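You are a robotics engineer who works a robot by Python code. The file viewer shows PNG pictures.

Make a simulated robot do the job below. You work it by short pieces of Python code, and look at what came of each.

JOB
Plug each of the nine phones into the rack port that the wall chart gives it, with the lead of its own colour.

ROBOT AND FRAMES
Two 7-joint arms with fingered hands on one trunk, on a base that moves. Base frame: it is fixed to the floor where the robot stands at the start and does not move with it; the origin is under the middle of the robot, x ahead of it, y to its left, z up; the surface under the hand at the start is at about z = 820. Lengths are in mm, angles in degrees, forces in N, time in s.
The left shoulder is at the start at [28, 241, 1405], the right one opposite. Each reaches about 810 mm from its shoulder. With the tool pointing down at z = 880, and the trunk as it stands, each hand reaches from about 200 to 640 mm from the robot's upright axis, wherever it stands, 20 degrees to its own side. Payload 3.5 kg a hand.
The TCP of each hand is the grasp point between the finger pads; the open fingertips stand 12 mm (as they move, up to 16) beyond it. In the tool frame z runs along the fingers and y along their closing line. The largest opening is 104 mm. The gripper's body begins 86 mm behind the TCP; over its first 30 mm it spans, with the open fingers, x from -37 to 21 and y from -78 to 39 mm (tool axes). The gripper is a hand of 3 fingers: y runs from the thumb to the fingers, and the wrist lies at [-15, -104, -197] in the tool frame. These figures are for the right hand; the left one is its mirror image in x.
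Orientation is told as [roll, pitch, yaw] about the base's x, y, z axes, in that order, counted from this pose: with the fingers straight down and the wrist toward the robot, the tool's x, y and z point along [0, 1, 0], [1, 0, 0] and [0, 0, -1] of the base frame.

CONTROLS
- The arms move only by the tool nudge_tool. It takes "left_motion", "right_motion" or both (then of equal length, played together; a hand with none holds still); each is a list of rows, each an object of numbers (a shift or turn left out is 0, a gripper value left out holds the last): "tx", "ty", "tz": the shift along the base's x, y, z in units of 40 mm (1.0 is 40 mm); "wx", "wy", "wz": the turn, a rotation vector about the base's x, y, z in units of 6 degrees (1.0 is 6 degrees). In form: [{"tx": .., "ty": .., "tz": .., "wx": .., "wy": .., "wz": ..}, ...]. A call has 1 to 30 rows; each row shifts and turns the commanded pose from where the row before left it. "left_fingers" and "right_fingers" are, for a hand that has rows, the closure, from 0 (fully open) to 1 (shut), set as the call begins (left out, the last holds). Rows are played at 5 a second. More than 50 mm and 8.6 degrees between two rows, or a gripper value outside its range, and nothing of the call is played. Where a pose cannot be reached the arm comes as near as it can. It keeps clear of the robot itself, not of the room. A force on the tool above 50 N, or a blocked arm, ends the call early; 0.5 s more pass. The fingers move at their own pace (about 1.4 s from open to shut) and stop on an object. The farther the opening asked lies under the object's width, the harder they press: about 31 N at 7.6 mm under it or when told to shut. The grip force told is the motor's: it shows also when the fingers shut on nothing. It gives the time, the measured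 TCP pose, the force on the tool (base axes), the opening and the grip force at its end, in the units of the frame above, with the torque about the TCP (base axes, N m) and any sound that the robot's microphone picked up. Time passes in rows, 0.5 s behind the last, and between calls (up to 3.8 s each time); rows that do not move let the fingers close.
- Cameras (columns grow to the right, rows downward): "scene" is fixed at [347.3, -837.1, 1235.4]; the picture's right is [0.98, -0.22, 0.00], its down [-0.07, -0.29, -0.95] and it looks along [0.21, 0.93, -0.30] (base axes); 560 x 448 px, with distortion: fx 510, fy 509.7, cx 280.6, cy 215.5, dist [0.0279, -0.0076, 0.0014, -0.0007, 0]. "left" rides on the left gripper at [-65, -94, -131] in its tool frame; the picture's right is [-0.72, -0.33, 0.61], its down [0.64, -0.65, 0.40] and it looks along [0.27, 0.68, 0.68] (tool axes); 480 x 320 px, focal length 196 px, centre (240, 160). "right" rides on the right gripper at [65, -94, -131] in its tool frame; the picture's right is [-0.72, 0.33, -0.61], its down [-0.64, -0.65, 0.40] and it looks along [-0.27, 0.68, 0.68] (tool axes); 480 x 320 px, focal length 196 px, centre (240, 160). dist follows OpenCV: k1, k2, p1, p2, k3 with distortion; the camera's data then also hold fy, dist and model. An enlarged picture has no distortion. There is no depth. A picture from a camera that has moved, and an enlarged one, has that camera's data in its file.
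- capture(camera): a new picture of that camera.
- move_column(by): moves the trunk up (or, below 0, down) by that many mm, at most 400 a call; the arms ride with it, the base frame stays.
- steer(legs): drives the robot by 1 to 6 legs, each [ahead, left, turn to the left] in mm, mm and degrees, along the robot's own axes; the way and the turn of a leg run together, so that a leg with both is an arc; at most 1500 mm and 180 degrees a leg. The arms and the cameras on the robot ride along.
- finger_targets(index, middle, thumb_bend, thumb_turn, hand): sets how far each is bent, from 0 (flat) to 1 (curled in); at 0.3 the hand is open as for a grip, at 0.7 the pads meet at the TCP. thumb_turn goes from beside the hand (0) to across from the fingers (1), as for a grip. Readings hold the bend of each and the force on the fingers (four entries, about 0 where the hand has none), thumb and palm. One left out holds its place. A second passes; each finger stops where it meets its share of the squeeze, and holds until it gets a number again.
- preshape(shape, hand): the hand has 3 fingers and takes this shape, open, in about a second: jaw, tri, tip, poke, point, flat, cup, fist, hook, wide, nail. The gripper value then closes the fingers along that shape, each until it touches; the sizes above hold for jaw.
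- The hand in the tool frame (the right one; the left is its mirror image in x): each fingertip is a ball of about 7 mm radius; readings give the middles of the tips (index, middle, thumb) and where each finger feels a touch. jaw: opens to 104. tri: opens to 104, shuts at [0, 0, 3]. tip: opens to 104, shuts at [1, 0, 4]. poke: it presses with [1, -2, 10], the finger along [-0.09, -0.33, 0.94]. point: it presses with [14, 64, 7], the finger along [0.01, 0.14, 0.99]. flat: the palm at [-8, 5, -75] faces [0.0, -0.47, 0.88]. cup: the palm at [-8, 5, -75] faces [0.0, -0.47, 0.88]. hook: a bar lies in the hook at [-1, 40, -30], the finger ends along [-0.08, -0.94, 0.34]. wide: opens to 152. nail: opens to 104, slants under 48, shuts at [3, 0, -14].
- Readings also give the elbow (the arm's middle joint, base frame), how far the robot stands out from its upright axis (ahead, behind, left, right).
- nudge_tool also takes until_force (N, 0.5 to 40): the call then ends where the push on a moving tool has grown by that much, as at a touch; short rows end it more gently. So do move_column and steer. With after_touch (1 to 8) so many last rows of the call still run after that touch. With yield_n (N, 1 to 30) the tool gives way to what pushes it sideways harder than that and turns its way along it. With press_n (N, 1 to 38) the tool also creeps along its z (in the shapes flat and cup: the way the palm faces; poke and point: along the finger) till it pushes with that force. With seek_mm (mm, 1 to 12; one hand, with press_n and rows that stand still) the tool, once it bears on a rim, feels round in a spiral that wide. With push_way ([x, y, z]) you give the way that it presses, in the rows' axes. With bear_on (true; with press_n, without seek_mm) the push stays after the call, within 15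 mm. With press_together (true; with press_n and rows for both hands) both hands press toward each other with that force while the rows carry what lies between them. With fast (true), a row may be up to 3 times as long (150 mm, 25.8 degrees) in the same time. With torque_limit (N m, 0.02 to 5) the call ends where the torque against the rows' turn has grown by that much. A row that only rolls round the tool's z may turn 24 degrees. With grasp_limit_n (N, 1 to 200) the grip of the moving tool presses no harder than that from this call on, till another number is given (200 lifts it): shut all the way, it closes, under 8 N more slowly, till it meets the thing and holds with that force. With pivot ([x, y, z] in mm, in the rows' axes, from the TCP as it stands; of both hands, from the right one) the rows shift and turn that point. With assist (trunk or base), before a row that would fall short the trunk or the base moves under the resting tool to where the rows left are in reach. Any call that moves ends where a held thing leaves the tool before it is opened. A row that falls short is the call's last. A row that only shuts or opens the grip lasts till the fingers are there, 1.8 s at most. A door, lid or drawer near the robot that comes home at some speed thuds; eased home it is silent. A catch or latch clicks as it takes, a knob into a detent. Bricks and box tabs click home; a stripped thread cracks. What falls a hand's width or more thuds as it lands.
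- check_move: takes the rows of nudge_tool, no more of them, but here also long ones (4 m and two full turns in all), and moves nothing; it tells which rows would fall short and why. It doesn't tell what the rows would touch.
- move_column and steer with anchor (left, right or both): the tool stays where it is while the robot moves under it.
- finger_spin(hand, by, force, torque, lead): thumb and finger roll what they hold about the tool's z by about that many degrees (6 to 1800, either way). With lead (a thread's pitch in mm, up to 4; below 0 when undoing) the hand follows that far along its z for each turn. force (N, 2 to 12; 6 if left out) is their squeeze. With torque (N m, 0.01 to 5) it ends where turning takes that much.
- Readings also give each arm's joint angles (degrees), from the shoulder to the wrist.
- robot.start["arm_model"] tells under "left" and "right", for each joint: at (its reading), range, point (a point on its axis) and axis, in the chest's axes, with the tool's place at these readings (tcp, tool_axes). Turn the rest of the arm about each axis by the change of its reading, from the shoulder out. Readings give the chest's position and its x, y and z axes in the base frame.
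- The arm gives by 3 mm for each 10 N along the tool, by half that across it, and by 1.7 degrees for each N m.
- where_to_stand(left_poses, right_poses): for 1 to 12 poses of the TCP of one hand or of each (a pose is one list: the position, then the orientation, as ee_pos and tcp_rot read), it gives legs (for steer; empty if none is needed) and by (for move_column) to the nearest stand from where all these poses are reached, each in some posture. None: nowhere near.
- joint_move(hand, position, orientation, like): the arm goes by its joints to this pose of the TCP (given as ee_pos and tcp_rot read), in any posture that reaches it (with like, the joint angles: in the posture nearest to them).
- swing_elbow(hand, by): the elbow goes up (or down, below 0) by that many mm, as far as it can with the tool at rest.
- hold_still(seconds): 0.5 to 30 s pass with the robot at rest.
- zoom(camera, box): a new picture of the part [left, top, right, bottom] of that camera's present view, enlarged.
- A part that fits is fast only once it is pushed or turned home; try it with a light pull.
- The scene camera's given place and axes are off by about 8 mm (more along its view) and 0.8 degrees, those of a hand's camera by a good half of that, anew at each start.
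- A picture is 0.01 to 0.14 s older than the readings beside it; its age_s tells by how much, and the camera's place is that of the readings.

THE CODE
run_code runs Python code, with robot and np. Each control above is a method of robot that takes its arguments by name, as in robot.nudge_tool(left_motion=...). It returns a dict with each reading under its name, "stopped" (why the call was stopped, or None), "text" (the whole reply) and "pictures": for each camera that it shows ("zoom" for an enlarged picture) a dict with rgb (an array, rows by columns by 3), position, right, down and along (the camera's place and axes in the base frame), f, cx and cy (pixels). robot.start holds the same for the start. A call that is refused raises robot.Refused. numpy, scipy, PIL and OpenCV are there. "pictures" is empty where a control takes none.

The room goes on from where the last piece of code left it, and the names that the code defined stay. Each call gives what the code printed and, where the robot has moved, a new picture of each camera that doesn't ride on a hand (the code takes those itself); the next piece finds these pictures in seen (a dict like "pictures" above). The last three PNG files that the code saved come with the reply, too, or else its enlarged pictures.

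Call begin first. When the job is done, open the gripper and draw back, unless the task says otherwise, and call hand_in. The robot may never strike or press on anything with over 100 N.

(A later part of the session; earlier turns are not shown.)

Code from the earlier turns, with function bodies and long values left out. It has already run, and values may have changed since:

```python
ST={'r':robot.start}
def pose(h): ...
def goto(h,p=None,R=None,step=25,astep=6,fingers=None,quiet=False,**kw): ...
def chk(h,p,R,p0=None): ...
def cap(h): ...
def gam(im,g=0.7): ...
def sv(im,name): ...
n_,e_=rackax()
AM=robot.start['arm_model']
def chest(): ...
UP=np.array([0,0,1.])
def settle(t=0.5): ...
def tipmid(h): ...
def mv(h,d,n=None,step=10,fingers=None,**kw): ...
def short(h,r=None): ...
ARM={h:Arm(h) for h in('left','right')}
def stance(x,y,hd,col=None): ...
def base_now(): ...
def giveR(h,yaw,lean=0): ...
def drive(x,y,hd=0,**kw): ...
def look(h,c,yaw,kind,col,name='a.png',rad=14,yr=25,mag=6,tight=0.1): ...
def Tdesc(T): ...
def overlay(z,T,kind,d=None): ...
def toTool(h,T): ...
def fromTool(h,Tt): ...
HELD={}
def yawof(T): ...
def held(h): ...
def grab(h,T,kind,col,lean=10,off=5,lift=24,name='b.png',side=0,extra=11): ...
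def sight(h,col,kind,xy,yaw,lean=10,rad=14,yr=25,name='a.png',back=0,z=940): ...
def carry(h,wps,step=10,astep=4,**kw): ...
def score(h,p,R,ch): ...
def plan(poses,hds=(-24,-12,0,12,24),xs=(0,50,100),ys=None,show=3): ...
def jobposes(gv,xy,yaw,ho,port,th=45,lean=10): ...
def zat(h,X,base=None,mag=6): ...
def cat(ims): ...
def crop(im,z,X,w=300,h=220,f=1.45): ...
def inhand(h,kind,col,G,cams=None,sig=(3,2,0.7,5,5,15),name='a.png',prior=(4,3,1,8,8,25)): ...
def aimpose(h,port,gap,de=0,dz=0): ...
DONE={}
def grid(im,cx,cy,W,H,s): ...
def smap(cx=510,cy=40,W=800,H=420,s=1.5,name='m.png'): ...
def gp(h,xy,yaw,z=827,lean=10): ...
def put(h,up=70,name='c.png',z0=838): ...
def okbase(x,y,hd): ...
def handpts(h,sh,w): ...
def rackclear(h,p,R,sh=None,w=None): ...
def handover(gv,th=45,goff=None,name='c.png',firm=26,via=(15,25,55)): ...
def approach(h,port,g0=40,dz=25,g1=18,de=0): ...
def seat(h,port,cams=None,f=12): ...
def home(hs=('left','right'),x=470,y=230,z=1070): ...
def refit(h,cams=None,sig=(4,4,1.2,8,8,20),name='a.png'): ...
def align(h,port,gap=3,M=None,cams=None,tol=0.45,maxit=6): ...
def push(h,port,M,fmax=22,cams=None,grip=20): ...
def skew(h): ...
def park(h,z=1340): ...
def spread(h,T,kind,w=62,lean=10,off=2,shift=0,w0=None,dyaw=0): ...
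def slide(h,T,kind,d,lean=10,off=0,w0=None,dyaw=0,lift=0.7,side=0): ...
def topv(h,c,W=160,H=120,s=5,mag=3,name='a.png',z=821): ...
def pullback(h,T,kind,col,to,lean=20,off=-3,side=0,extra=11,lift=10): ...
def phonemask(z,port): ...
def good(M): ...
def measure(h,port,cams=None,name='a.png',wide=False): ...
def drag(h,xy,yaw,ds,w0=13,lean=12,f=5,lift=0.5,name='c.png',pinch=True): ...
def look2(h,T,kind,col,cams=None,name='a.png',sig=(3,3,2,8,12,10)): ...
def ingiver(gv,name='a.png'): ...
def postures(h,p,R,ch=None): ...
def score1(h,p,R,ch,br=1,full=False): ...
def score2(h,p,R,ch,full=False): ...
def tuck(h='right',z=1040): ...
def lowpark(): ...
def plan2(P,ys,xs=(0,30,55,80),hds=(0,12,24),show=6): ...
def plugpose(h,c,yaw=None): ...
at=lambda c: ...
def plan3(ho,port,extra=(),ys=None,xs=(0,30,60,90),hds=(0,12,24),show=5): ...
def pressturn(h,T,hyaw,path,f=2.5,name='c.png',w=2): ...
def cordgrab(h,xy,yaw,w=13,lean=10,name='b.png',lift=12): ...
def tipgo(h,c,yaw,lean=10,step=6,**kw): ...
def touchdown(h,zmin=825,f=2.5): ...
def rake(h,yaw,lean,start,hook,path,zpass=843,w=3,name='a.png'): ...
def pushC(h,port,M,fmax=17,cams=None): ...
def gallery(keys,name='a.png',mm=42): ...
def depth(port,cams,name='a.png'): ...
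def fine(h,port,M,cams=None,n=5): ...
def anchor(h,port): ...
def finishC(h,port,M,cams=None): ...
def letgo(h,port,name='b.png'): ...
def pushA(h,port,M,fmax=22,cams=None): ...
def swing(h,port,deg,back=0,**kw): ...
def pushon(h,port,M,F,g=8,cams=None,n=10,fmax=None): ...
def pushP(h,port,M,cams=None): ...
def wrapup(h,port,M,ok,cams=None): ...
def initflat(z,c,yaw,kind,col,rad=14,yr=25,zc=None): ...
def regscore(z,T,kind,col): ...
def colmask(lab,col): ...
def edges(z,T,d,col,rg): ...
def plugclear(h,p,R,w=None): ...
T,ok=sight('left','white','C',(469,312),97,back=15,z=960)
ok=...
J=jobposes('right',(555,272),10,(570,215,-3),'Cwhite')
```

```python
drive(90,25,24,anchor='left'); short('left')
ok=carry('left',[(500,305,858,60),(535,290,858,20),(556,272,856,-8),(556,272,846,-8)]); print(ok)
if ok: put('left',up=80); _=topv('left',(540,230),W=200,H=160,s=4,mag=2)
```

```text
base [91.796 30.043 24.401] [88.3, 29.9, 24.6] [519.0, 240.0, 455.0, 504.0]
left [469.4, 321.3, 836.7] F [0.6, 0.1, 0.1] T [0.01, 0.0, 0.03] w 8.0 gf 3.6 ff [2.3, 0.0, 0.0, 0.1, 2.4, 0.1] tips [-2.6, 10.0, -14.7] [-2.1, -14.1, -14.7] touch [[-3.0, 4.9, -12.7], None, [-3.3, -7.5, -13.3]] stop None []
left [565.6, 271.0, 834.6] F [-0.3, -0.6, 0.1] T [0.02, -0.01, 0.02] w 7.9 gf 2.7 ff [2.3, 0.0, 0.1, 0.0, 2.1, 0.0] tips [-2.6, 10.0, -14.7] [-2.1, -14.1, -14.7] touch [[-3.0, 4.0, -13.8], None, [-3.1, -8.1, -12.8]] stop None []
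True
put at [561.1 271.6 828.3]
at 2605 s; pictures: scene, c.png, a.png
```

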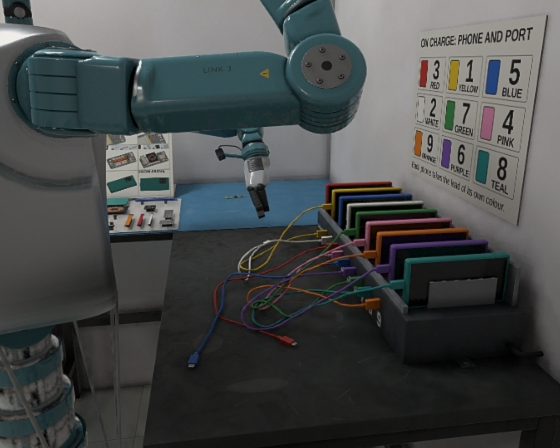

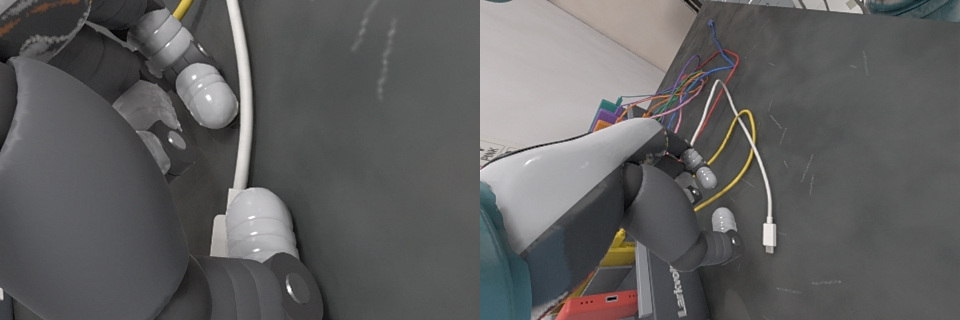

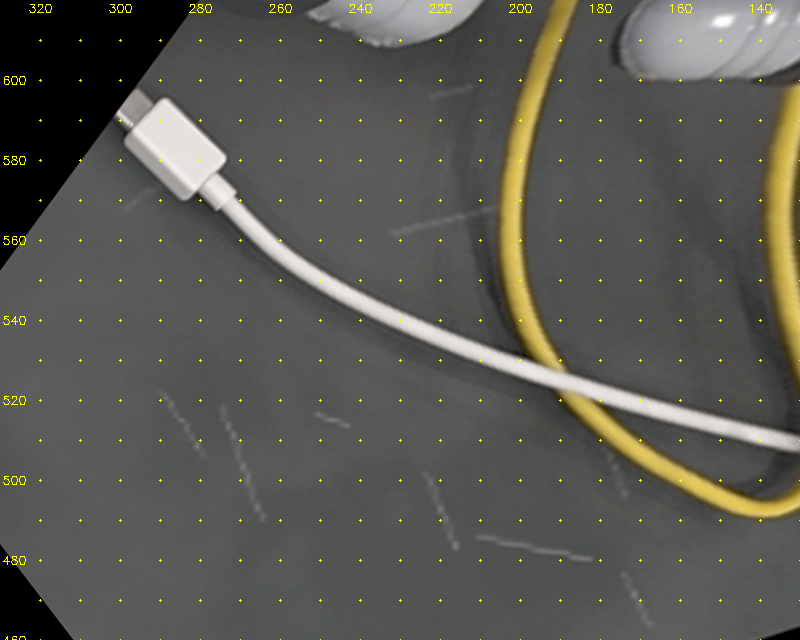

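```python
T,z_=look('left',(583,287),45,'C','white',tight=2)
home(('left',))
yw=yawof(T); xy=T[0][:2]
q=gp('right',xy,yw); print('rack clear',rackclear('right',q[1],q[2],'nail',24))
st=plan([q,gp('right',(575,230),10,z=930)],hds=(0,12,24,36),xs=(30,60,90,120),show=8)
```

```text
{'c': [581.6, 287.0, 822.5], 'yaw': 45.6, 'pitch_up': -0.2, 'roll': 1.5} {'n': 186, 'inl': 170, 'med': 0.39, 'sd': array([0.09, 0.09, 0.1 , 1.61, 1.57, 1.14])}
rack clear 25.3
(np.float64(35.0), 90, 125, 24, [43.0, 40.0])
(np.float64(34.6), 90, 25, 36, [44.0, 41.0])
(np.float64(34.5), 60, 125, 24, [39.0, 47.0])
(np.float64(34.3), 112, 0, 36, [40.0, 41.0])
(np.float64(34.2), 60, 50, 36, [47.0, 44.0])
(np.float64(33.8), 60, 75, 36, [52.0, 40.0])
(np.float64(33.7), 30, 100, 36, [53.0, 44.0])
(np.float64(33.5), 90, 100, 24, [38.0, 43.0])
at 2610 s; pictures: scene, a.png
```

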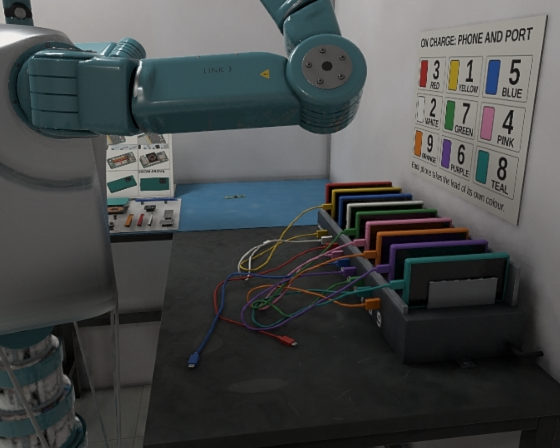

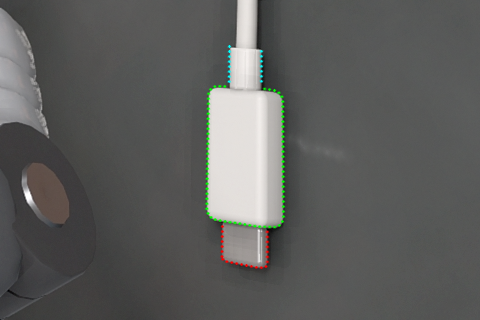

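```python
drive(90,100,24); home(('right',))
print(plugclear('right',q[1],q[2],w=24))
T,ok=sight('right','white','C',xy,yw,back=25,z=1000); print(ok,ST['r']['right_elbow'])
```

```text
base [ 89.598 100.439  24.406] [86.3, 97.9, 24.6] [527.0, 240.0, 580.0, 503.0]
{'Cyellow': (22.0, 12.1)}
white C {'c': [579.7, 288.4, 822.5], 'yaw': 45.2, 'pitch_up': -1.4, 'roll': -0.1} 111 106 0.16
True [504.6, -49.6, 1054.2]
at 2619 s; pictures: scene, a.png
```

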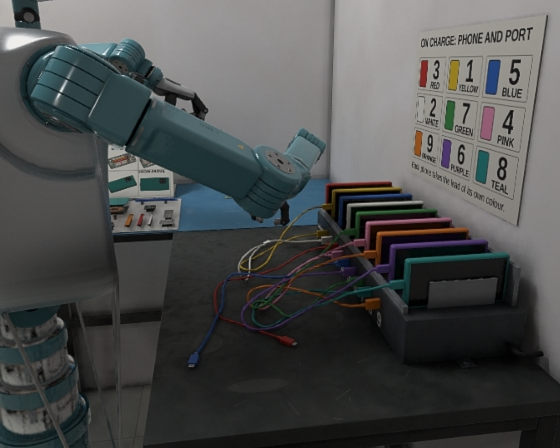

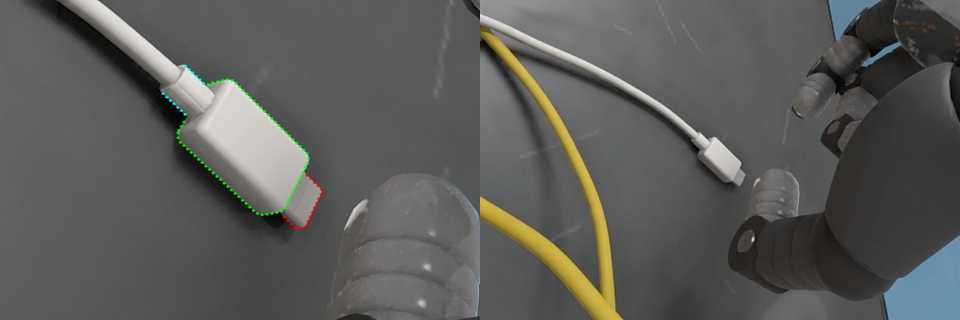

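```python
b=base_now(); ch=stance(*b)
for ho in ((595,190,-3),(595,160,-3),(600,130,-3)):
    J=jobposes('right',(555,272),10,ho,'Cwhite'); print(ho,[round(score(*q,ch)) for q in J[1:4]])
ok=grab('right',T,'C','white',off=5,lean=10); print(ok)
if ok:
    ok=carry('right',[(575,280,880,35),(580,240,925,10),(598,180,932,-3)]); print(ok)
    if ok: Tg=ingiver('right')
```

```text
(595, 190, -3) [37, 44, 41]
(595, 160, -3) [34, 38, 39]
(600, 130, -3) [32, 35, 34]
tips at z 826.8 [[5.9, 13.9, -8.0], None, None] w 9.2
right [587.7, 296.8, 835.3] F [-0.3, 0.1, 0.4] T [0.02, -0.02, 0.02] w 8.6 gf 5.4 ff [3.0, 0.1, 0.1, 0.0, 3.0, 0.1] tips [3.5, 10.5, -13.4] [3.2, -13.3, -16.3] touch [[2.8, 5.3, -12.8], None, [3.2, -7.6, -13.5]] stop None []
True
right [610.7, 179.1, 926.2] F [-0.7, 0.5, 0.4] T [-0.03, 0.0, 0.02] w 7.9 gf 4.8 ff [4.5, 0.0, 0.0, 0.0, 4.5, 0.1] tips [3.5, 10.5, -13.4] [2.3, -13.2, -15.3] touch [[1.8, 3.8, -10.5], None, [1.1, -7.5, -12.7]] stop None []
True
in giver {'c': [597.6, 179.0, 931.1], 'yaw': -0.6, 'pitch_up': 4.4, 'roll': -1.7} 113 106 0.25 pinch at [ 8.3 -1.2  8.1]
at 2632 s; pictures: scene, b.png, a.png
```

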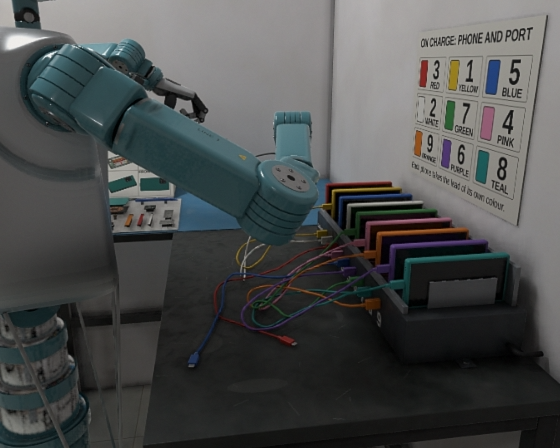

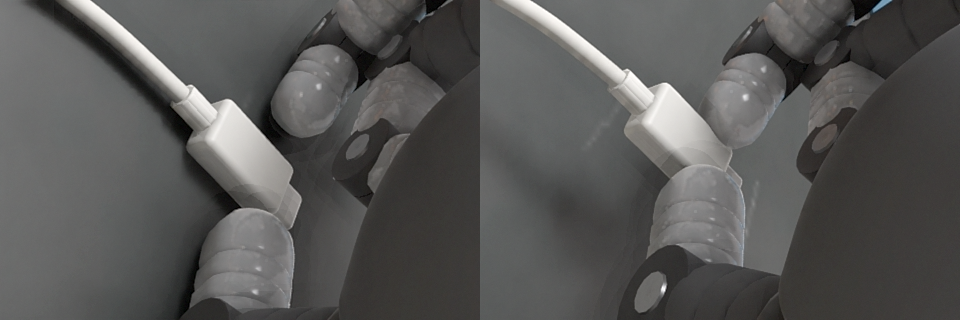

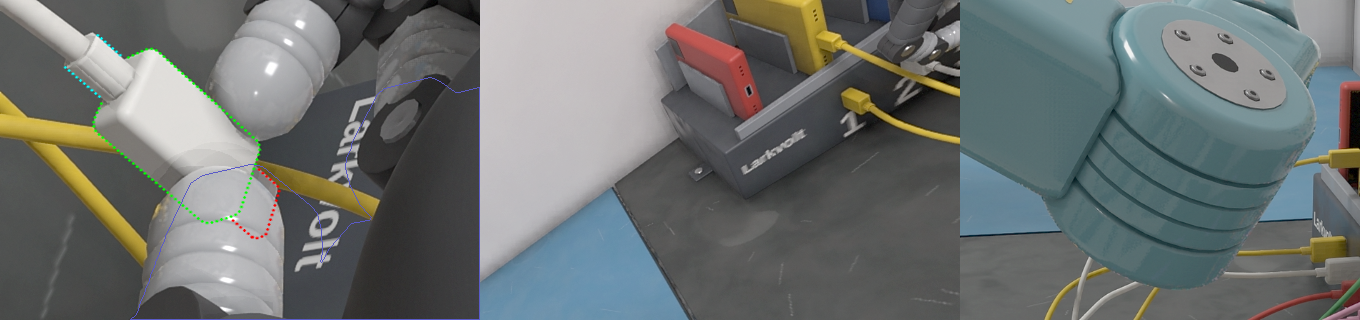

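```python
handover('right',goff=5.2)
```

```text
in giver {'c': [597.5, 179.0, 931.3], 'yaw': 0.4, 'pitch_up': 4.6, 'roll': 0.2} 113 104 0.2 pinch at [ 8.5 -1.1  7.9]
approach error [-2.1 -2.3 -0.5] None
in receiver {'c': [599.6, 174.8, 929.5], 'yaw': 0.1, 'pitch_up': 10.6, 'roll': 1.0} 117 101 0.22 pinch at [-8.1  1.8  1.2] grip 7.8
at 2653 s; pictures: scene, c.png
```

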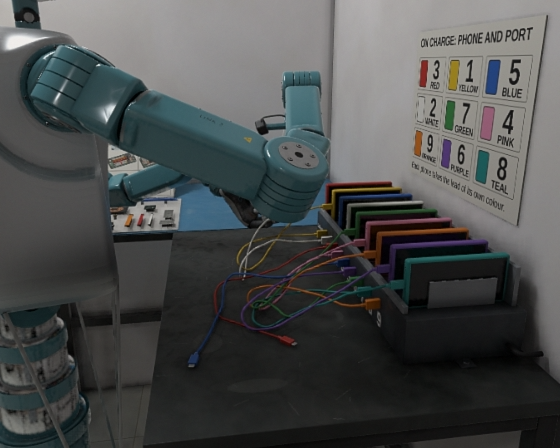

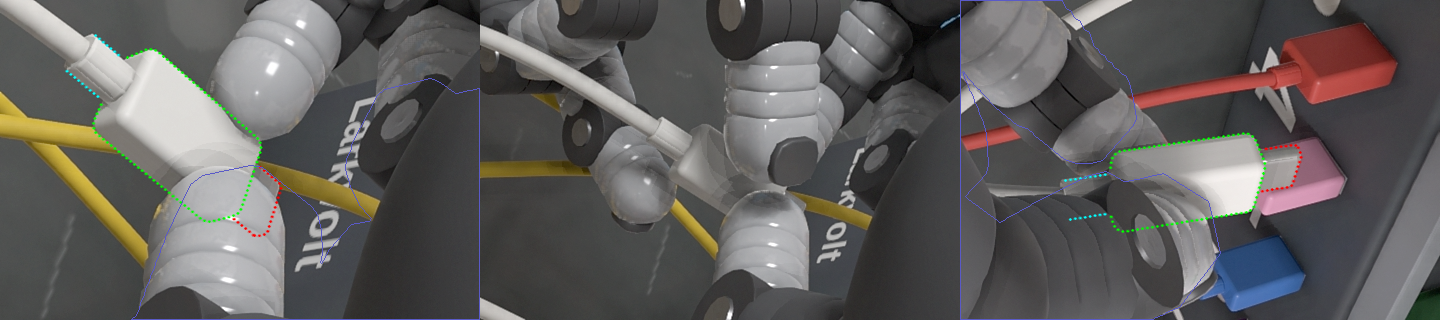

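```python
short('left'); G=fromTool('left',HELD['left']['Tt']); p,R=pose('left')
for t in ST['r']['left_touch']:
    if t: print(np.round(G[1].T@(p+R@np.array(t)-G[0]),1))
p=pose('right')[0]; goto('right',[p[0]-20,p[1]-60,1050],None,step=30,quiet=True); park('right')
T2,i,zs=inhand('left','C','white',G,cams=['left','scene'],sig=(2,2,0.5,5,7,10),prior=(4,3,1,8,10,25)); print(Tdesc(T2),i,np.round(T2[1].T@(tipmid('left')-T2[0]),1))
```

```text
left [588.0, 178.5, 928.7] F [-0.1, -0.4, 0.6] T [0.0, 0.02, 0.04] w 2.0 gf 7.9 ff [7.8, 0.0, 0.1, 0.0, 7.6, 0.0] tips [-1.3, 8.9, 4.4] [-0.8, -9.4, 3.1] touch [[-0.5, 4.1, 4.0], None, [-1.5, -3.7, 3.3]] stop None []
[-8.8  1.2 -3.1]
[-7.7  2.5  4.6]
elbow [538.4, -167.4, 1213.4]
{'c': [598.5, 176.5, 931.2], 'yaw': -0.9, 'pitch_up': 10.7, 'roll': 3.2} {'n': 126, 'inl': 108, 'med': 0.38, 'sd': array([0.14, 0.27, 0.17, 1.55, 0.75, 1.2 ])} [-5.   0.1 -0.8]
at 2656 s; pictures: scene, a.png
```

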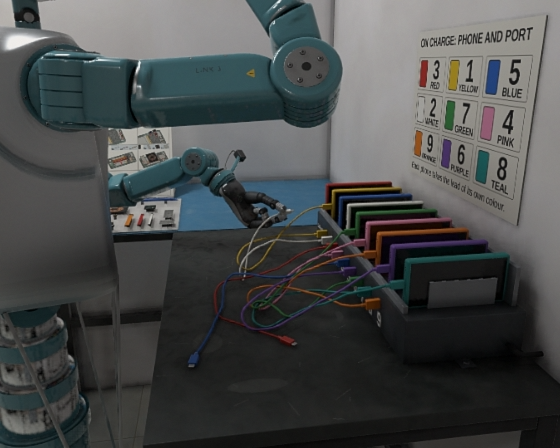

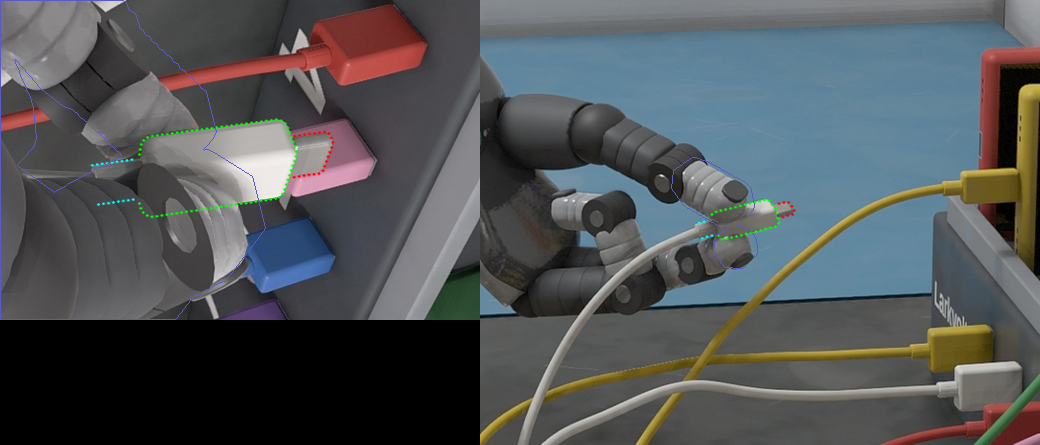

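```python
HELD['left']['Tt']=toTool('left',(G[0]*0.5+T2[0]*0.5,G[1]))
mv('left',[0,0,8],step=4)
drive(90,10,24); drive(85,-195,24,anchor='left'); short('left')
print(plugclear('left',*aimpose('left','Cwhite',-6.5)),plugclear('left',*aimpose('left','Cwhite',-6.5),w=19))
if held('left'):
    approach('left','Cwhite',g0=50,dz=5,g1=20); M=measure('left','Cwhite',wide=True)
```

```text
base [90.326  9.577 24.498] [90.6, 9.0, 24.5] [508.0, 240.0, 309.0, 507.0]
base [  84.843 -194.759   24.552] [78.6, -195.5, 24.5] [598.0, 240.0, 419.0, 506.0]
left [589.8, 92.7, 936.1] F [0.0, 0.5, 0.0] T [0.0, 0.0, -0.01] w 1.9 gf 8.3 ff [8.1, 0.0, 0.0, 0.0, 8.0, 0.0] tips [-1.1, 7.9, 4.2] [-0.8, -9.4, 3.1] touch [[-0.3, 3.8, 3.7], None, [-0.8, -4.5, 3.2]] stop None []
{'Cgreen': (26.5, 25.2)} {'Cgreen': (20.9, 21.4)}
clear 7.4 [65.8, 3.1, -73.0, 76.6, 0.3, -93.5, 145.3] True
{'gap': 20.2, 'right': -0.0, 'up': 2.6, 'yaw': 0.6, 'pitch': 0.3, 'roll': 2.0} 119 111 0.33 pinch [-4.7  1.1 -1.7] [([-1.1, -2.3, -1.8], ['Cwhite', 'Cblue'])]
at 2668 s; pictures: scene, a.png
```

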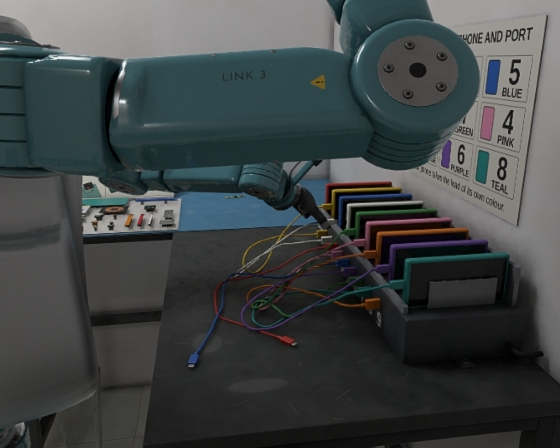

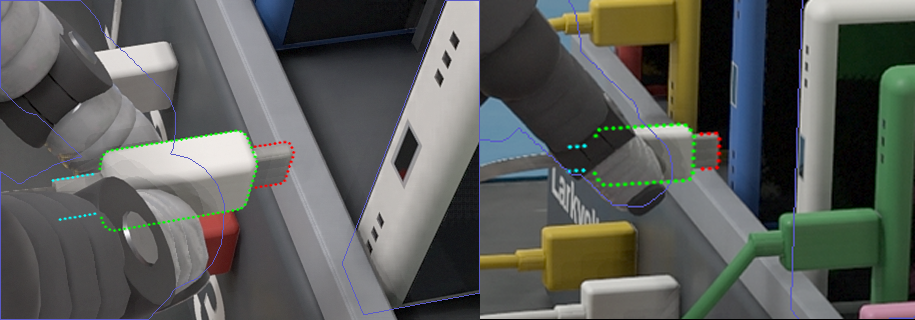

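```python
M,ok=align('left','Cwhite',M=M,tol=0.6,maxit=4); settle(0.5); M=measure('left','Cwhite',wide=True); M,ok=fine('left','Cwhite',M); print(ok)
```

```text
{'gap': 6.0, 'right': -0.1, 'up': 1.5, 'yaw': 0.3, 'pitch': 0.2, 'roll': 2.8} 143 134 0.36 pinch [-5.1 -0.6 -0.7] [([-1.7, -1.6, -1.5], ['Cwhite', 'Cblue'])]
{'gap': 2.1, 'right': 0.6, 'up': -1.5, 'yaw': -1.1, 'pitch': 1.0, 'roll': -0.4} 135 134 0.2 pinch [-4.6 -0.2  0.5] [([-1.5, -1.4, -1.0], ['Cwhite', 'Cblue'])]
{'gap': 3.0, 'right': -0.7, 'up': -0.5, 'yaw': -1.2, 'pitch': 1.3, 'roll': 0.0} 131 124 0.15 pinch [-4.4 -0.5  0.2] [([-1.0, -0.9, -1.0], ['Cwhite', 'Cblue'])]
{'gap': 3.9, 'right': -0.2, 'up': -0.6, 'yaw': 1.0, 'pitch': -1.4, 'roll': 0.3} 155 148 0.18 pinch [-7.  -1.2  0.5] [([0.2, -1.6, -0.9], ['Cwhite', 'Cblue'])]
{'gap': 3.9, 'right': -0.4, 'up': -0.4, 'yaw': 1.0, 'pitch': -1.4, 'roll': 0.3} 152 148 0.18 pinch [-7.  -1.1  0.5] [([0.2, -1.6, -0.9], ['Cwhite', 'Cblue'])]
True
at 2672 s; pictures: scene, a.png
```

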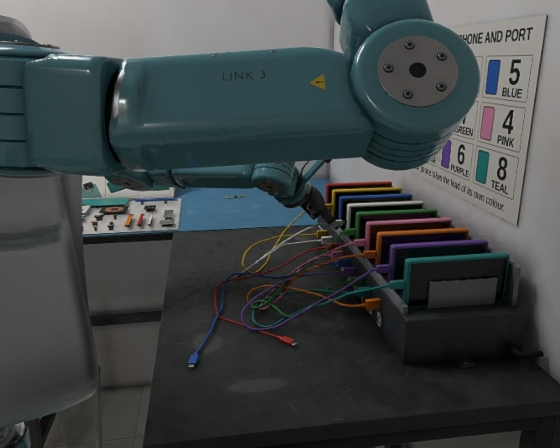

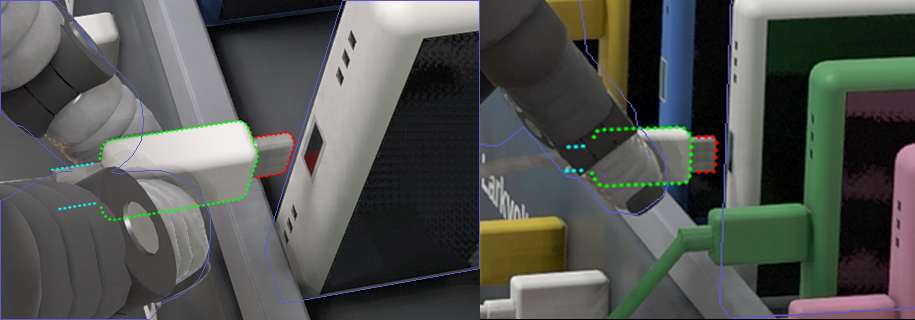

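```python
mv('left',e_*0.2+UP*0.35,n=1)
M,ok=pushP('left','Cwhite',M); print(ok)
```

```text
{'gap': -1.2, 'right': 0.1, 'up': 0.5, 'yaw': -0.7, 'pitch': -0.9, 'roll': 0.5} 101 101 0.17 pinch [-4.6 -0.9  0.8] [([-0.8, -1.5, -1.5], ['Cwhite', 'Cblue'])]
[-4.2 -0.1 -1. ]
{'gap': -1.9, 'right': 0.3, 'up': 0.6, 'yaw': -1.1, 'pitch': 1.5, 'roll': -0.0} 102 98 0.18 pinch [-4.4 -1.4 -0.2] [([0.0, -2.4, -0.9], ['Cwhite', 'Cblue'])]
{'gap': -2.1, 'right': 0.2, 'up': 0.4, 'yaw': -1.4, 'pitch': 2.1, 'roll': -0.1} 114 111 0.18 pinch [-4.3 -1.5 -0.5] [([-0.0, -2.3, -0.9], ['Cwhite', 'Cblue'])]
{'gap': -3.5, 'right': 0.2, 'up': 0.4, 'yaw': -1.2, 'pitch': 2.6, 'roll': 0.0} 88 81 0.17 pinch [-2.8 -0.1 -0.4] [([-0.9, -1.8, -0.9], ['Cwhite', 'Cblue'])]
forces [[-8.1, 0.5, -1.6, 8, [-0.4, -0.8, 0.6]], [-7.6, 0.0, -1.0, 8, [-0.4, -0.8, 0.6]], [-9.6, 0.7, -0.8, 8, [-0.4, -0.8, 0.6]], [-6.9, 0.8, -0.3, 11, [-0.9, -0.2, 0.9], 'heard: snap']] snap True
seat [-10.1   0.4  -0.9]
{'gap': -6.6, 'right': 0.2, 'up': 0.3, 'yaw': 0.3, 'pitch': -0.3, 'roll': -0.8} 31 31 0.18 pinch [-2.7  0.5 -0.1] [([-0.7, -1.2, -1.5], ['Cblue'])]
True
at 2682 s; pictures: scene, a.png
```

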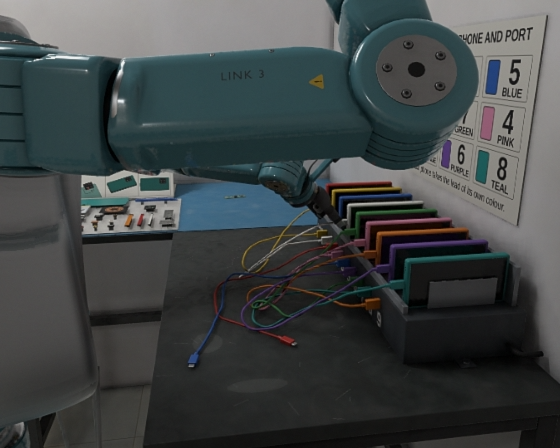

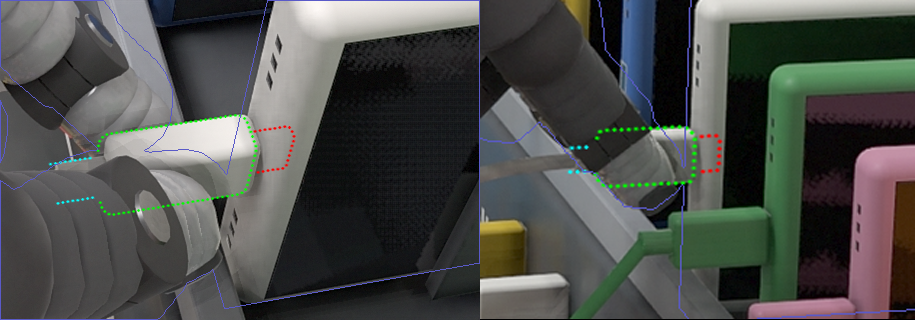

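```python
if wrapup('left','Cwhite',M,ok):
    home(('left',)); smap()
print(len(DONE))
```

```text
light pull [ 0.7  0.2 -0.9]
left [680.1, 82.0, 930.9] F [-0.1, -0.4, 0.4] T [0.03, -0.02, -0.02] w 20.6 gf 0.0 ff [0.0, 0.1, 0.1, 0.1, 0.1, 0.1] tips [0.3, 16.5, 4.1] [0.1, -17.1, 2.9] touch None stop None []
left [631.9, 83.8, 1005.8] F [0.7, 1.0, 0.5] T [0.01, 0.03, -0.01] w 20.3 gf 0.1 ff [0.0, 0.0, 0.0, 0.0, 0.1, 0.0] tips [0.3, 16.5, 4.1] [0.1, -17.1, 2.9] touch None stop None []
16
at 2696 s; pictures: scene, b.png, m.png
```

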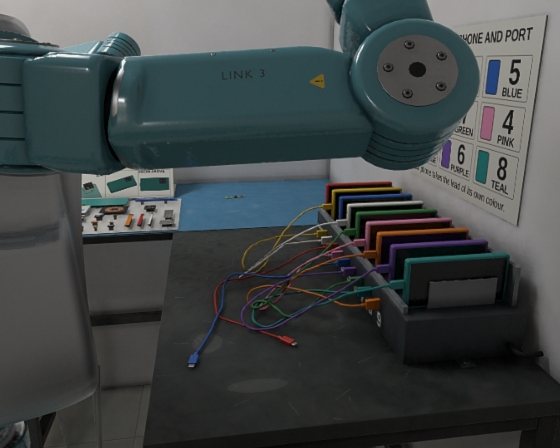

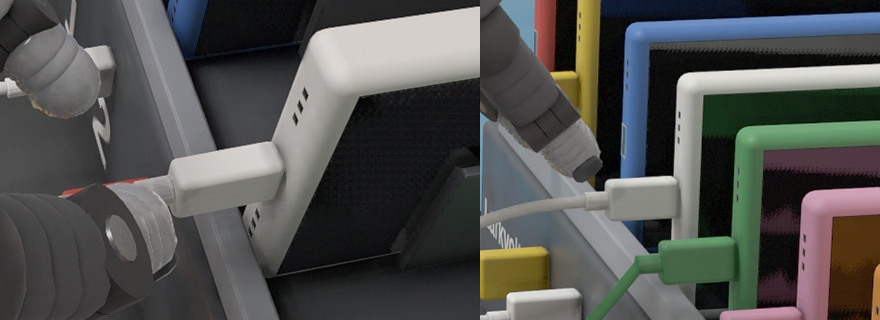

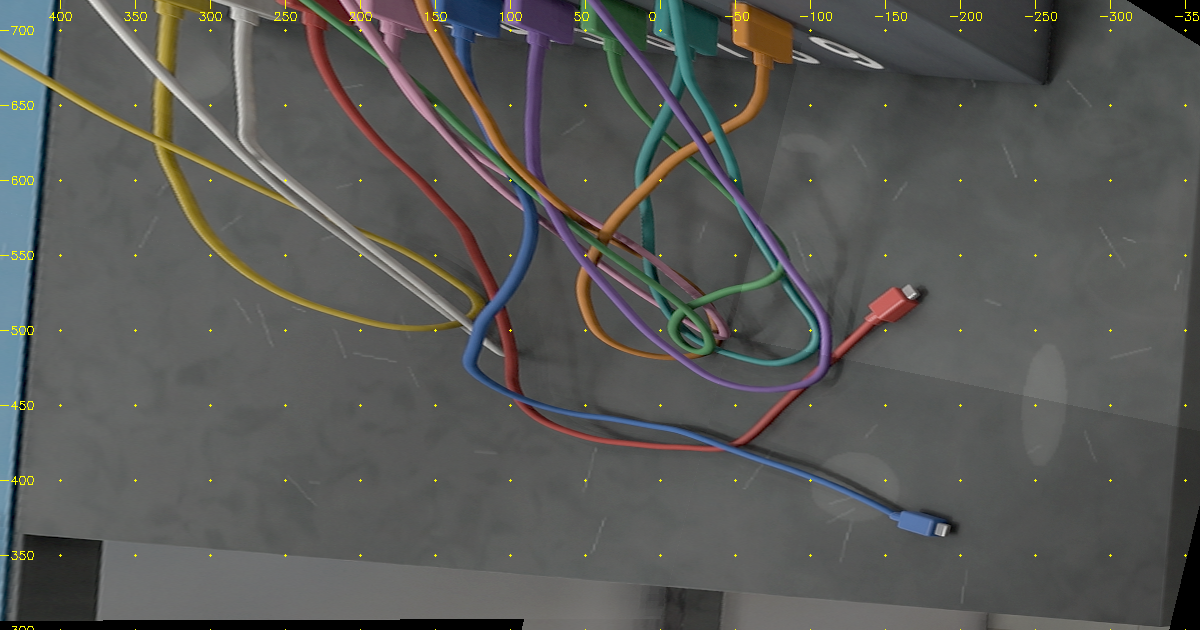

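```python
st=plan3((595,140,-3),'Cblue',extra=[gp('right',(371,-175),-105)])
st2=plan3((595,140,-3),'Cblue')
st1=plan([gp('right',(371,-175),-105),gp('right',(371,-175),-105,z=980),gp('right',(430,-40),-50,z=990),gp('right',(520,100),-3,z=990)],hds=(-12,0,12,24),xs=(-50,0,30,60,90),show=8)
```

```text
(np.float64(12.2), 90, -200, 24, [33.0, 28.0, 18.0, 64.0, 67.0, 15.0])
(np.float64(10.6), 0, 50, 0, [21.0, 14.0, 13.0, 42.0, 38.0, 12.0])
(np.float64(10.4), 60, -175, 24, [26.0, 29.0, 22.0, 58.0, 66.0, 13.0])
(np.float64(9.9), 90, -175, 24, [30.0, 26.0, 25.0, 63.0, 63.0, 12.0])
(np.float64(9.7), 90, -125, 12, [25.0, 17.0, 15.0, 46.0, 43.0, 11.0])
(np.float64(22.0), 90, -175, 24, [30.0, 26.0, 25.0, 63.0, 63.0])
(np.float64(21.5), 60, -150, 24, [24.0, 26.0, 28.0, 57.0, 65.0])
(np.float64(20.8), 90, -150, 24, [28.0, 23.0, 30.0, 62.0, 59.0])
(np.float64(19.3), 60, -175, 24, [26.0, 29.0, 22.0, 58.0, 66.0])
(np.float64(18.5), 90, -125, 24, [26.0, 21.0, 36.0, 60.0, 55.0])
(np.float64(13.9), 30, -250, 24, [19.0, 19.0, 32.0, 18.0])
(np.float64(12.5), -50, 125, -12, [30.0, 18.0, 35.0, 20.0])
(np.float64(11.6), 60, -250, 24, [16.0, 17.0, 29.0, 20.0])
(np.float64(11.4), 0, -225, 24, [18.0, 16.0, 32.0, 23.0])
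(np.float64(11.3), -50, -200, 24, [17.0, 16.0, 34.0, 24.0])
(np.float64(11.0), -50, -125, 12, [20.0, 14.0, 33.0, 17.0])
(np.float64(10.6), -50, 100, -12, [30.0, 18.0, 36.0, 16.0])
(np.float64(10.5), 0, -250, 24, [19.0, 21.0, 35.0, 15.0])
at 2696 s; pictures: none, as the robot has not moved
```

```python
q=gp('right',(371,-175),-105); ch=chest()
Q,M_,E,sl=ARM['right'].solve(q[1],q[2],ch,ns=19)
CAM=np.array([347.3,-837.1,1235.4])
for j in range(len(E)):
    k=M_[:,j].argmax(); print(np.round(E[j]),round(M_[k,j]),np.round(Q[k,j]),round(np.linalg.norm(E[j]-CAM)))
print(ST['r']['right_joint angles'],AM['right']['range'])
```

```text
[  68. -324.  963.] 1 [ -26.  -22.  -37.  125.  108.   88. -133.] 644
[  97. -346.  941.] 7 [ -20.  -16.  -40.  125.  112.   96. -130.] 625
[ 131. -364.  923.] 11 [ -14.   -9.  -44.  125.  -63. -104.   54.] 607
[ 169. -379.  910.] 3 [  -8.   -3.  -49.  125.  -57. -112.   58.] 590
[ 209. -390.  902.] -5 [  -1.    2.  -54.  125.  129.  120. -116.] 575
[ 251. -396.  901.] -11 [   6.    7.  -60.  125.  138.  126. -108.] 562
[ 293. -398.  905.] -17 [ 13.  11. -66. 125. 147. 132. -99.] 552
[ 334. -395.  916.] -21 [  22.   14.  -73.  125.  -21. -136.   93.] 546
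[ 373. -388.  931.] -23 [  30.   16.  -80.  125.   -7. -138.  106.] 543
[ 409. -377.  952.] -23 [  39.   17.  -88.  125.    7. -138.  120.] 544
[ 439. -361.  977.] -21 [  48.   16.  -96.  125. -159.  136.  -47.] 550
[ 465. -342. 1005.] -17 [  57.   15. -103.  125. -147.  132.  -36.] 558
[ 484. -321. 1036.] -11 [  65.   13. -110.  125.   43. -126.  153.] 570
[ 496. -297. 1069.] -5 [  73.    9. -117.  125. -129.  120.  -19.] 585
[ 501. -271. 1103.] 3 [  81.    5. -123.  125. -122.  112.  -13.] 601
[ 499. -245. 1136.] 11 [  88.   -0. -128.  125. -117.  104.   -8.] 619
[ 489. -219. 1168.] 14 [  94.   -6. -133.  125. -112.   96.   -4.] 638
[ 473. -194. 1198.] 10 [ 100.  -12. -137.  125. -108.   87.   -1.] 657
[ 450. -170. 1225.] 5 [ 106.  -18. -141.  125. -105.   78.    1.] 675
[93.0, 42.0, -29.2, 125.0, 60.2, -88.7, 41.5] [[-66.0, 170.0], [-23.0, 147.0], [-147.0, 147.0], [2.0, 144.0], [-164.0, 164.0], [-115.0, 115.0], [-172.0, 172.0]]
at 2696 s; pictures: none, as the robot has not moved
```

```python
home(('right',))
R=giveR('right',-105,10)
print(chk('right',np.array([380,-150,1000.]),R))
T,ok=sight('right','blue','C',(371,-175),-105,back=10,z=1000); print(ok,ST['r']['right_elbow'],ST['r']['right_joint angles'])
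```

```text
right hand would fall short: row 4, 5 (row 4: joint 4 at its end (1 is at the shoulder); short by 24.0 mm and 6.0 degrees; another posture of the arm reaches the last pose; with assist the robot looks for a place from which the rows are in reach)
right fingertips at the last pose, as now bent (base frame): [[401.0, -148.0, 1013.0], [377.0, -147.0, 1049.0], [362.0, -138.0, 1015.0]]
right hand would fall short: row 3, 4, 5, 6, 7, 8, 9 (row 3: joint 4 at its end (1 is at the shoulder); short by 12.0 mm and 2.0 degrees; the last pose is in reach with the trunk moved by -50.0 mm; with assist the robot looks for a place from which the rows are in reach)
right fingertips at the last pose, as now bent (base frame): [[395.0, -164.0, 1013.0], [371.0, -163.0, 1049.0], [356.0, -154.0, 1015.0]]
Traceback (most recent call last):
  File "code271", line 4, in <module>
    T,ok=sight('right','blue','C',(371,-175),-105,back=10,z=1000); print(ok,ST['r']['right_elbow'],ST['r']['right_joint angles'])
         ~~~~~^^^^^^^^^^^^^^^^^^^^^^^^^^^^^^^^^^^^^^^^^^^^^^^^^^^
  File "code44", line 4, in sight
    if np.linalg.norm(pose(h)[0]-vp)>90: above(h,c-dirv(yaw)*back,R,z)
                                         ~~~~~^^^^^^^^^^^^^^^^^^^^^^^^
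  File "code43", line 13, in above
    safe(h,q,R,tol=None,step=30,astep=7)
    ~~~~^^^^^^^^^^^^^^^^^^^^^^^^^^^^^^^^
  File "code43", line 8, in safe
    if not t.startswith('every'): print(t); raise RuntimeError('reach')
                                            ^^^^^^^^^^^^^^^^^^^^^^^^^^^
RuntimeError: reach
at 2698 s; pictures: scene
```

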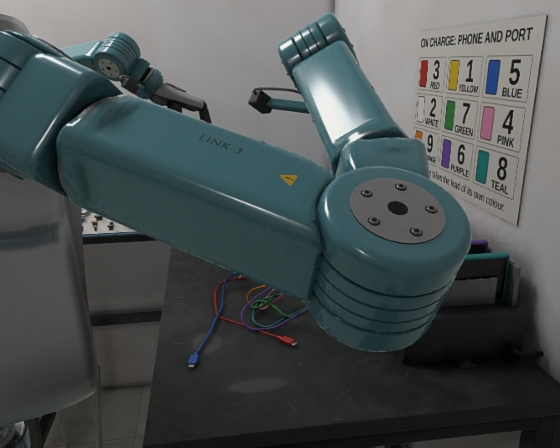

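```python
print(ST['r']['right_elbow']); drive(-10,-215,24); print(ST['r']['right_elbow'])
for z_ in (1000,940,900): print(z_,chk('right',np.array([380,-165,z_*1.]),R)[:200])
```

```text
[476.1, -556.2, 1118.8]
base [  -8.458 -215.057   24.548] [-8.7, -214.7, 24.6] [523.0, 240.0, 579.0, 567.0]
[384.2, -575.5, 1117.6]
1000 every row is in reach
right fingertips at the last pose, as now bent (base frame): [[401.0, -166.0, 1012.0], [376.0, -164.0, 1047.0], [361.0, -155.0, 1014.0]]
940 every row is in reach
right fingertips at the last pose, as now bent (base frame): [[401.0, -166.0, 952.0], [376.0, -164.0, 987.0], [361.0, -155.0, 954.0]]
900 every row is in reach
right fingertips at the last pose, as now bent (base frame): [[401.0, -166.0, 912.0], [376.0, -164.0, 947.0], [361.0, -155.0, 914.0]]
at 2699 s; pictures: scene
```

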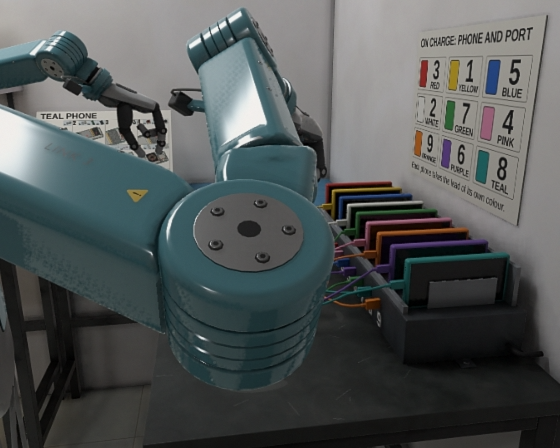

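```python
T,ok=sight('right','blue','C',(371,-175),-105,back=10,z=980); print(ok,ST['r']['right_elbow'],ST['r']['right_joint angles'])
```

```text
blue C {'c': [371.0, -179.3, 822.5], 'yaw': -106.3, 'pitch_up': -0.4, 'roll': -0.1} 173 172 0.16
True [438.2, -316.6, 1195.4] [98.1, 11.5, -121.0, 123.2, 65.0, -101.4, 152.4]
at 2704 s; pictures: scene, a.png
```

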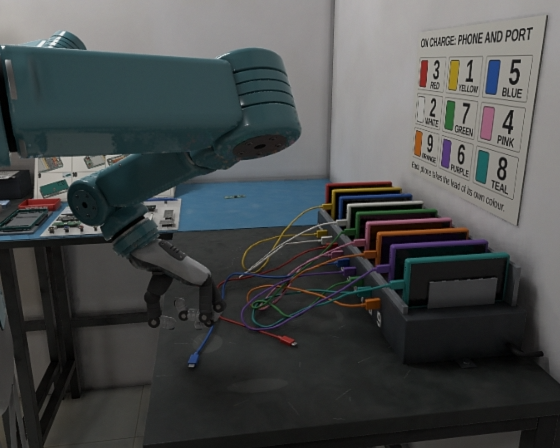

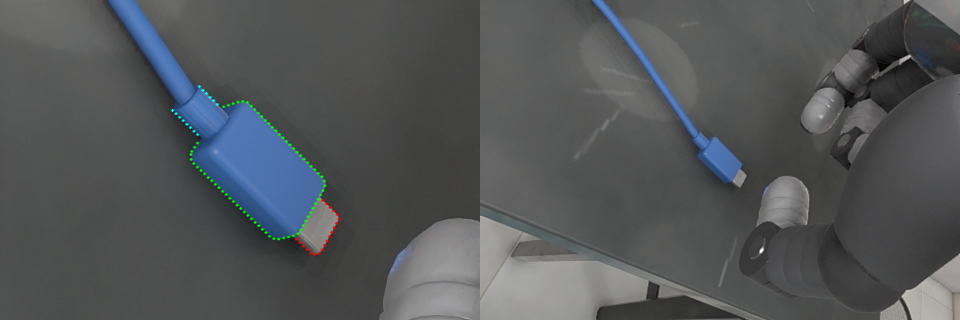

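```python
ok=grab('right',T,'C','blue',off=4.5,lean=10); print(ok)
if ok:
    ok=carry('right',[(380,-160,890,-100),(410,-110,955,-75),(450,-30,985,-40)]); print(ok)
    sv(cat([gam(zat('right',tipmid('right'),mag=3)['rgb']),gam(cap('right')['rgb']),gam(cap('left')['rgb'])]),'a.png')
```

```text
tips at z 828.5 [[5.6, 14.0, -7.1], None, None] w 8.7
right [368.2, -186.0, 838.4] F [0.6, -0.5, -0.5] T [0.01, 0.0, 0.0] w 7.1 gf 2.5 ff [2.9, 0.2, 0.0, 0.0, 2.9, 0.0] tips [3.7, 10.4, -12.7] [1.2, -12.0, -15.2] touch [[2.7, 4.1, -11.6], None, [1.4, -8.0, -13.0]] stop None []
True
right [457.1, -36.9, 974.3] F [0.8, 0.3, 0.0] T [-0.04, 0.0, -0.01] w 7.0 gf 2.4 ff [2.8, 0.0, 0.0, 0.0, 2.8, 0.0] tips [3.7, 10.4, -12.7] [1.2, -12.0, -15.2] touch [[2.4, 4.0, -11.2], None, [3.1, -7.8, -12.8]] stop None []
True
at 2718 s; pictures: scene, b.png, a.png
```

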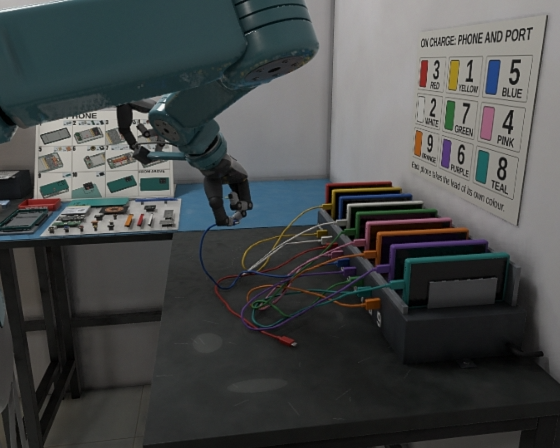

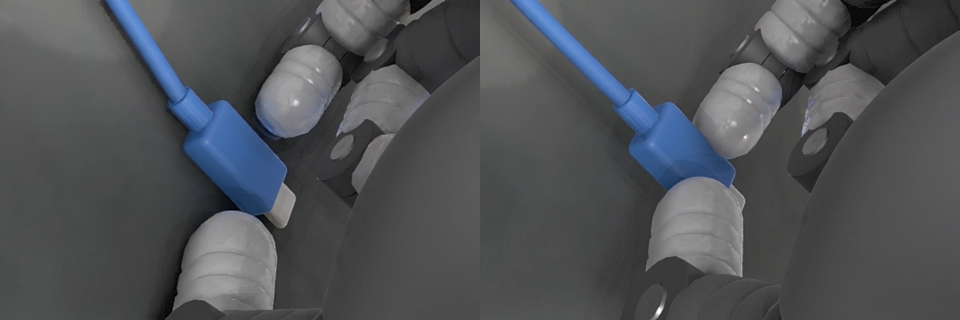

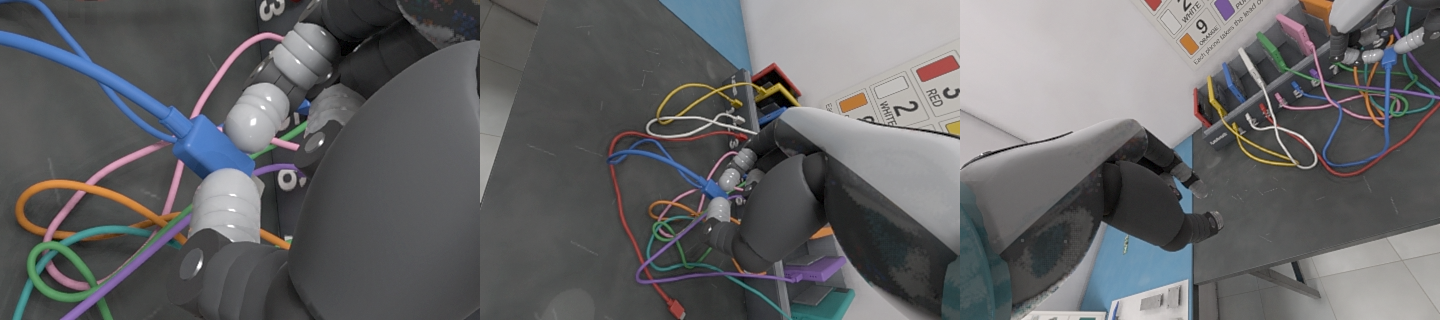

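```python
ok=carry('right',[(460,30,985,-12)])
if ok:
    drive(88,-170,24); short('right')
    ok=held('right') and carry('right',[(575,120,965,-3),(598,135,938,-3)])
    if ok: Tg=ingiver('right')
```

```text
right [468.8, 28.4, 973.0] F [-0.5, -0.6, 0.0] T [0.01, -0.03, -0.03] w 7.0 gf 3.1 ff [2.8, 0.1, 0.0, 0.0, 2.8, 0.0] tips [3.7, 10.4, -12.7] [1.2, -12.0, -15.2] touch [[2.3, 3.9, -10.7], None, [2.5, -8.2, -13.2]] stop None []
base [  85.234 -170.058   24.846] [81.1, -172.3, 24.7] [573.0, 240.0, 579.0, 360.0]
right [560.2, 75.6, 973.9] F [0.8, 0.5, 0.2] T [0.0, 0.04, -0.01] w 7.0 gf 3.1 ff [2.7, 0.0, 0.0, 0.0, 2.7, 0.0] tips [3.7, 10.4, -12.7] [1.2, -12.0, -15.2] touch [[2.3, 3.5, -10.9], None, [2.5, -8.5, -13.1]] stop None []
right [607.4, 135.5, 928.9] F [0.4, -0.5, -0.8] T [0.01, 0.0, 0.03] w 7.1 gf 2.9 ff [2.5, 0.0, 0.0, 0.0, 2.4, 0.0] tips [3.7, 9.0, -12.6] [2.3, -14.5, -14.2] touch [[2.9, 4.1, -11.8], None, [2.6, -8.4, -11.8]] stop None []
in giver {'c': [596.6, 134.2, 937.0], 'yaw': -0.5, 'pitch_up': 9.4, 'roll': -9.4} 145 98 0.49 pinch at [ 6.2 -1.7  3.4]
at 2724 s; pictures: scene, a.png
```

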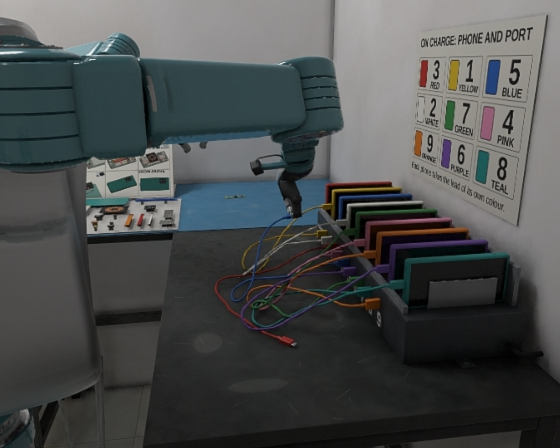

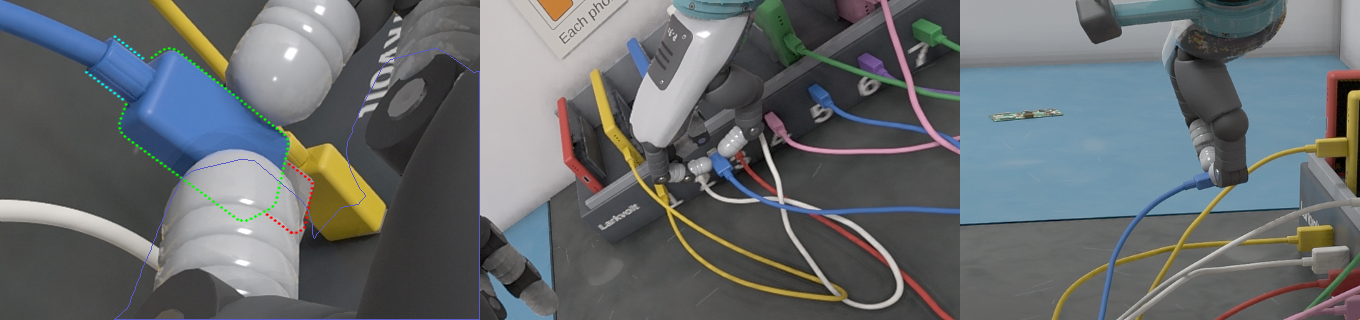

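```python
for k in range(2):
    T,i,zs=inhand('right','C','blue',Tg,sig=(2,1.0,2,10,12,8),prior=(4,1.2,3,15,25,15),name=None); Tg=T
    print(Tdesc(T),i['n'],i['inl'],i['med'],np.round(T[1].T@(tipmid('right')-T[0]),1))
zl=zat('left',T[0],mag=6); zsn=zat('scene',T[0])
sv(cat([overlay(zs[0],T,'C'),overlay(zl,T,'C'),crop(overlay(zsn,T,'C'),zsn,T[0])]),'a.png')
G=fromTool('right',HELD['right']['Tt']); print(Tdesc(G))
```

```text
{'c': [597.2, 134.7, 936.4], 'yaw': -0.8, 'pitch_up': 9.8, 'roll': -8.2} 149 100 0.5 [ 5.7 -2.2  4. ]
{'c': [597.8, 135.2, 935.6], 'yaw': -1.2, 'pitch_up': 10.1, 'roll': -6.5} 153 108 0.46 [ 5.3 -2.7  4.8]
{'c': [598.1, 135.1, 938.2], 'yaw': -2.9, 'pitch_up': -0.1, 'roll': 0.2}
at 2724 s; pictures: a.png
```

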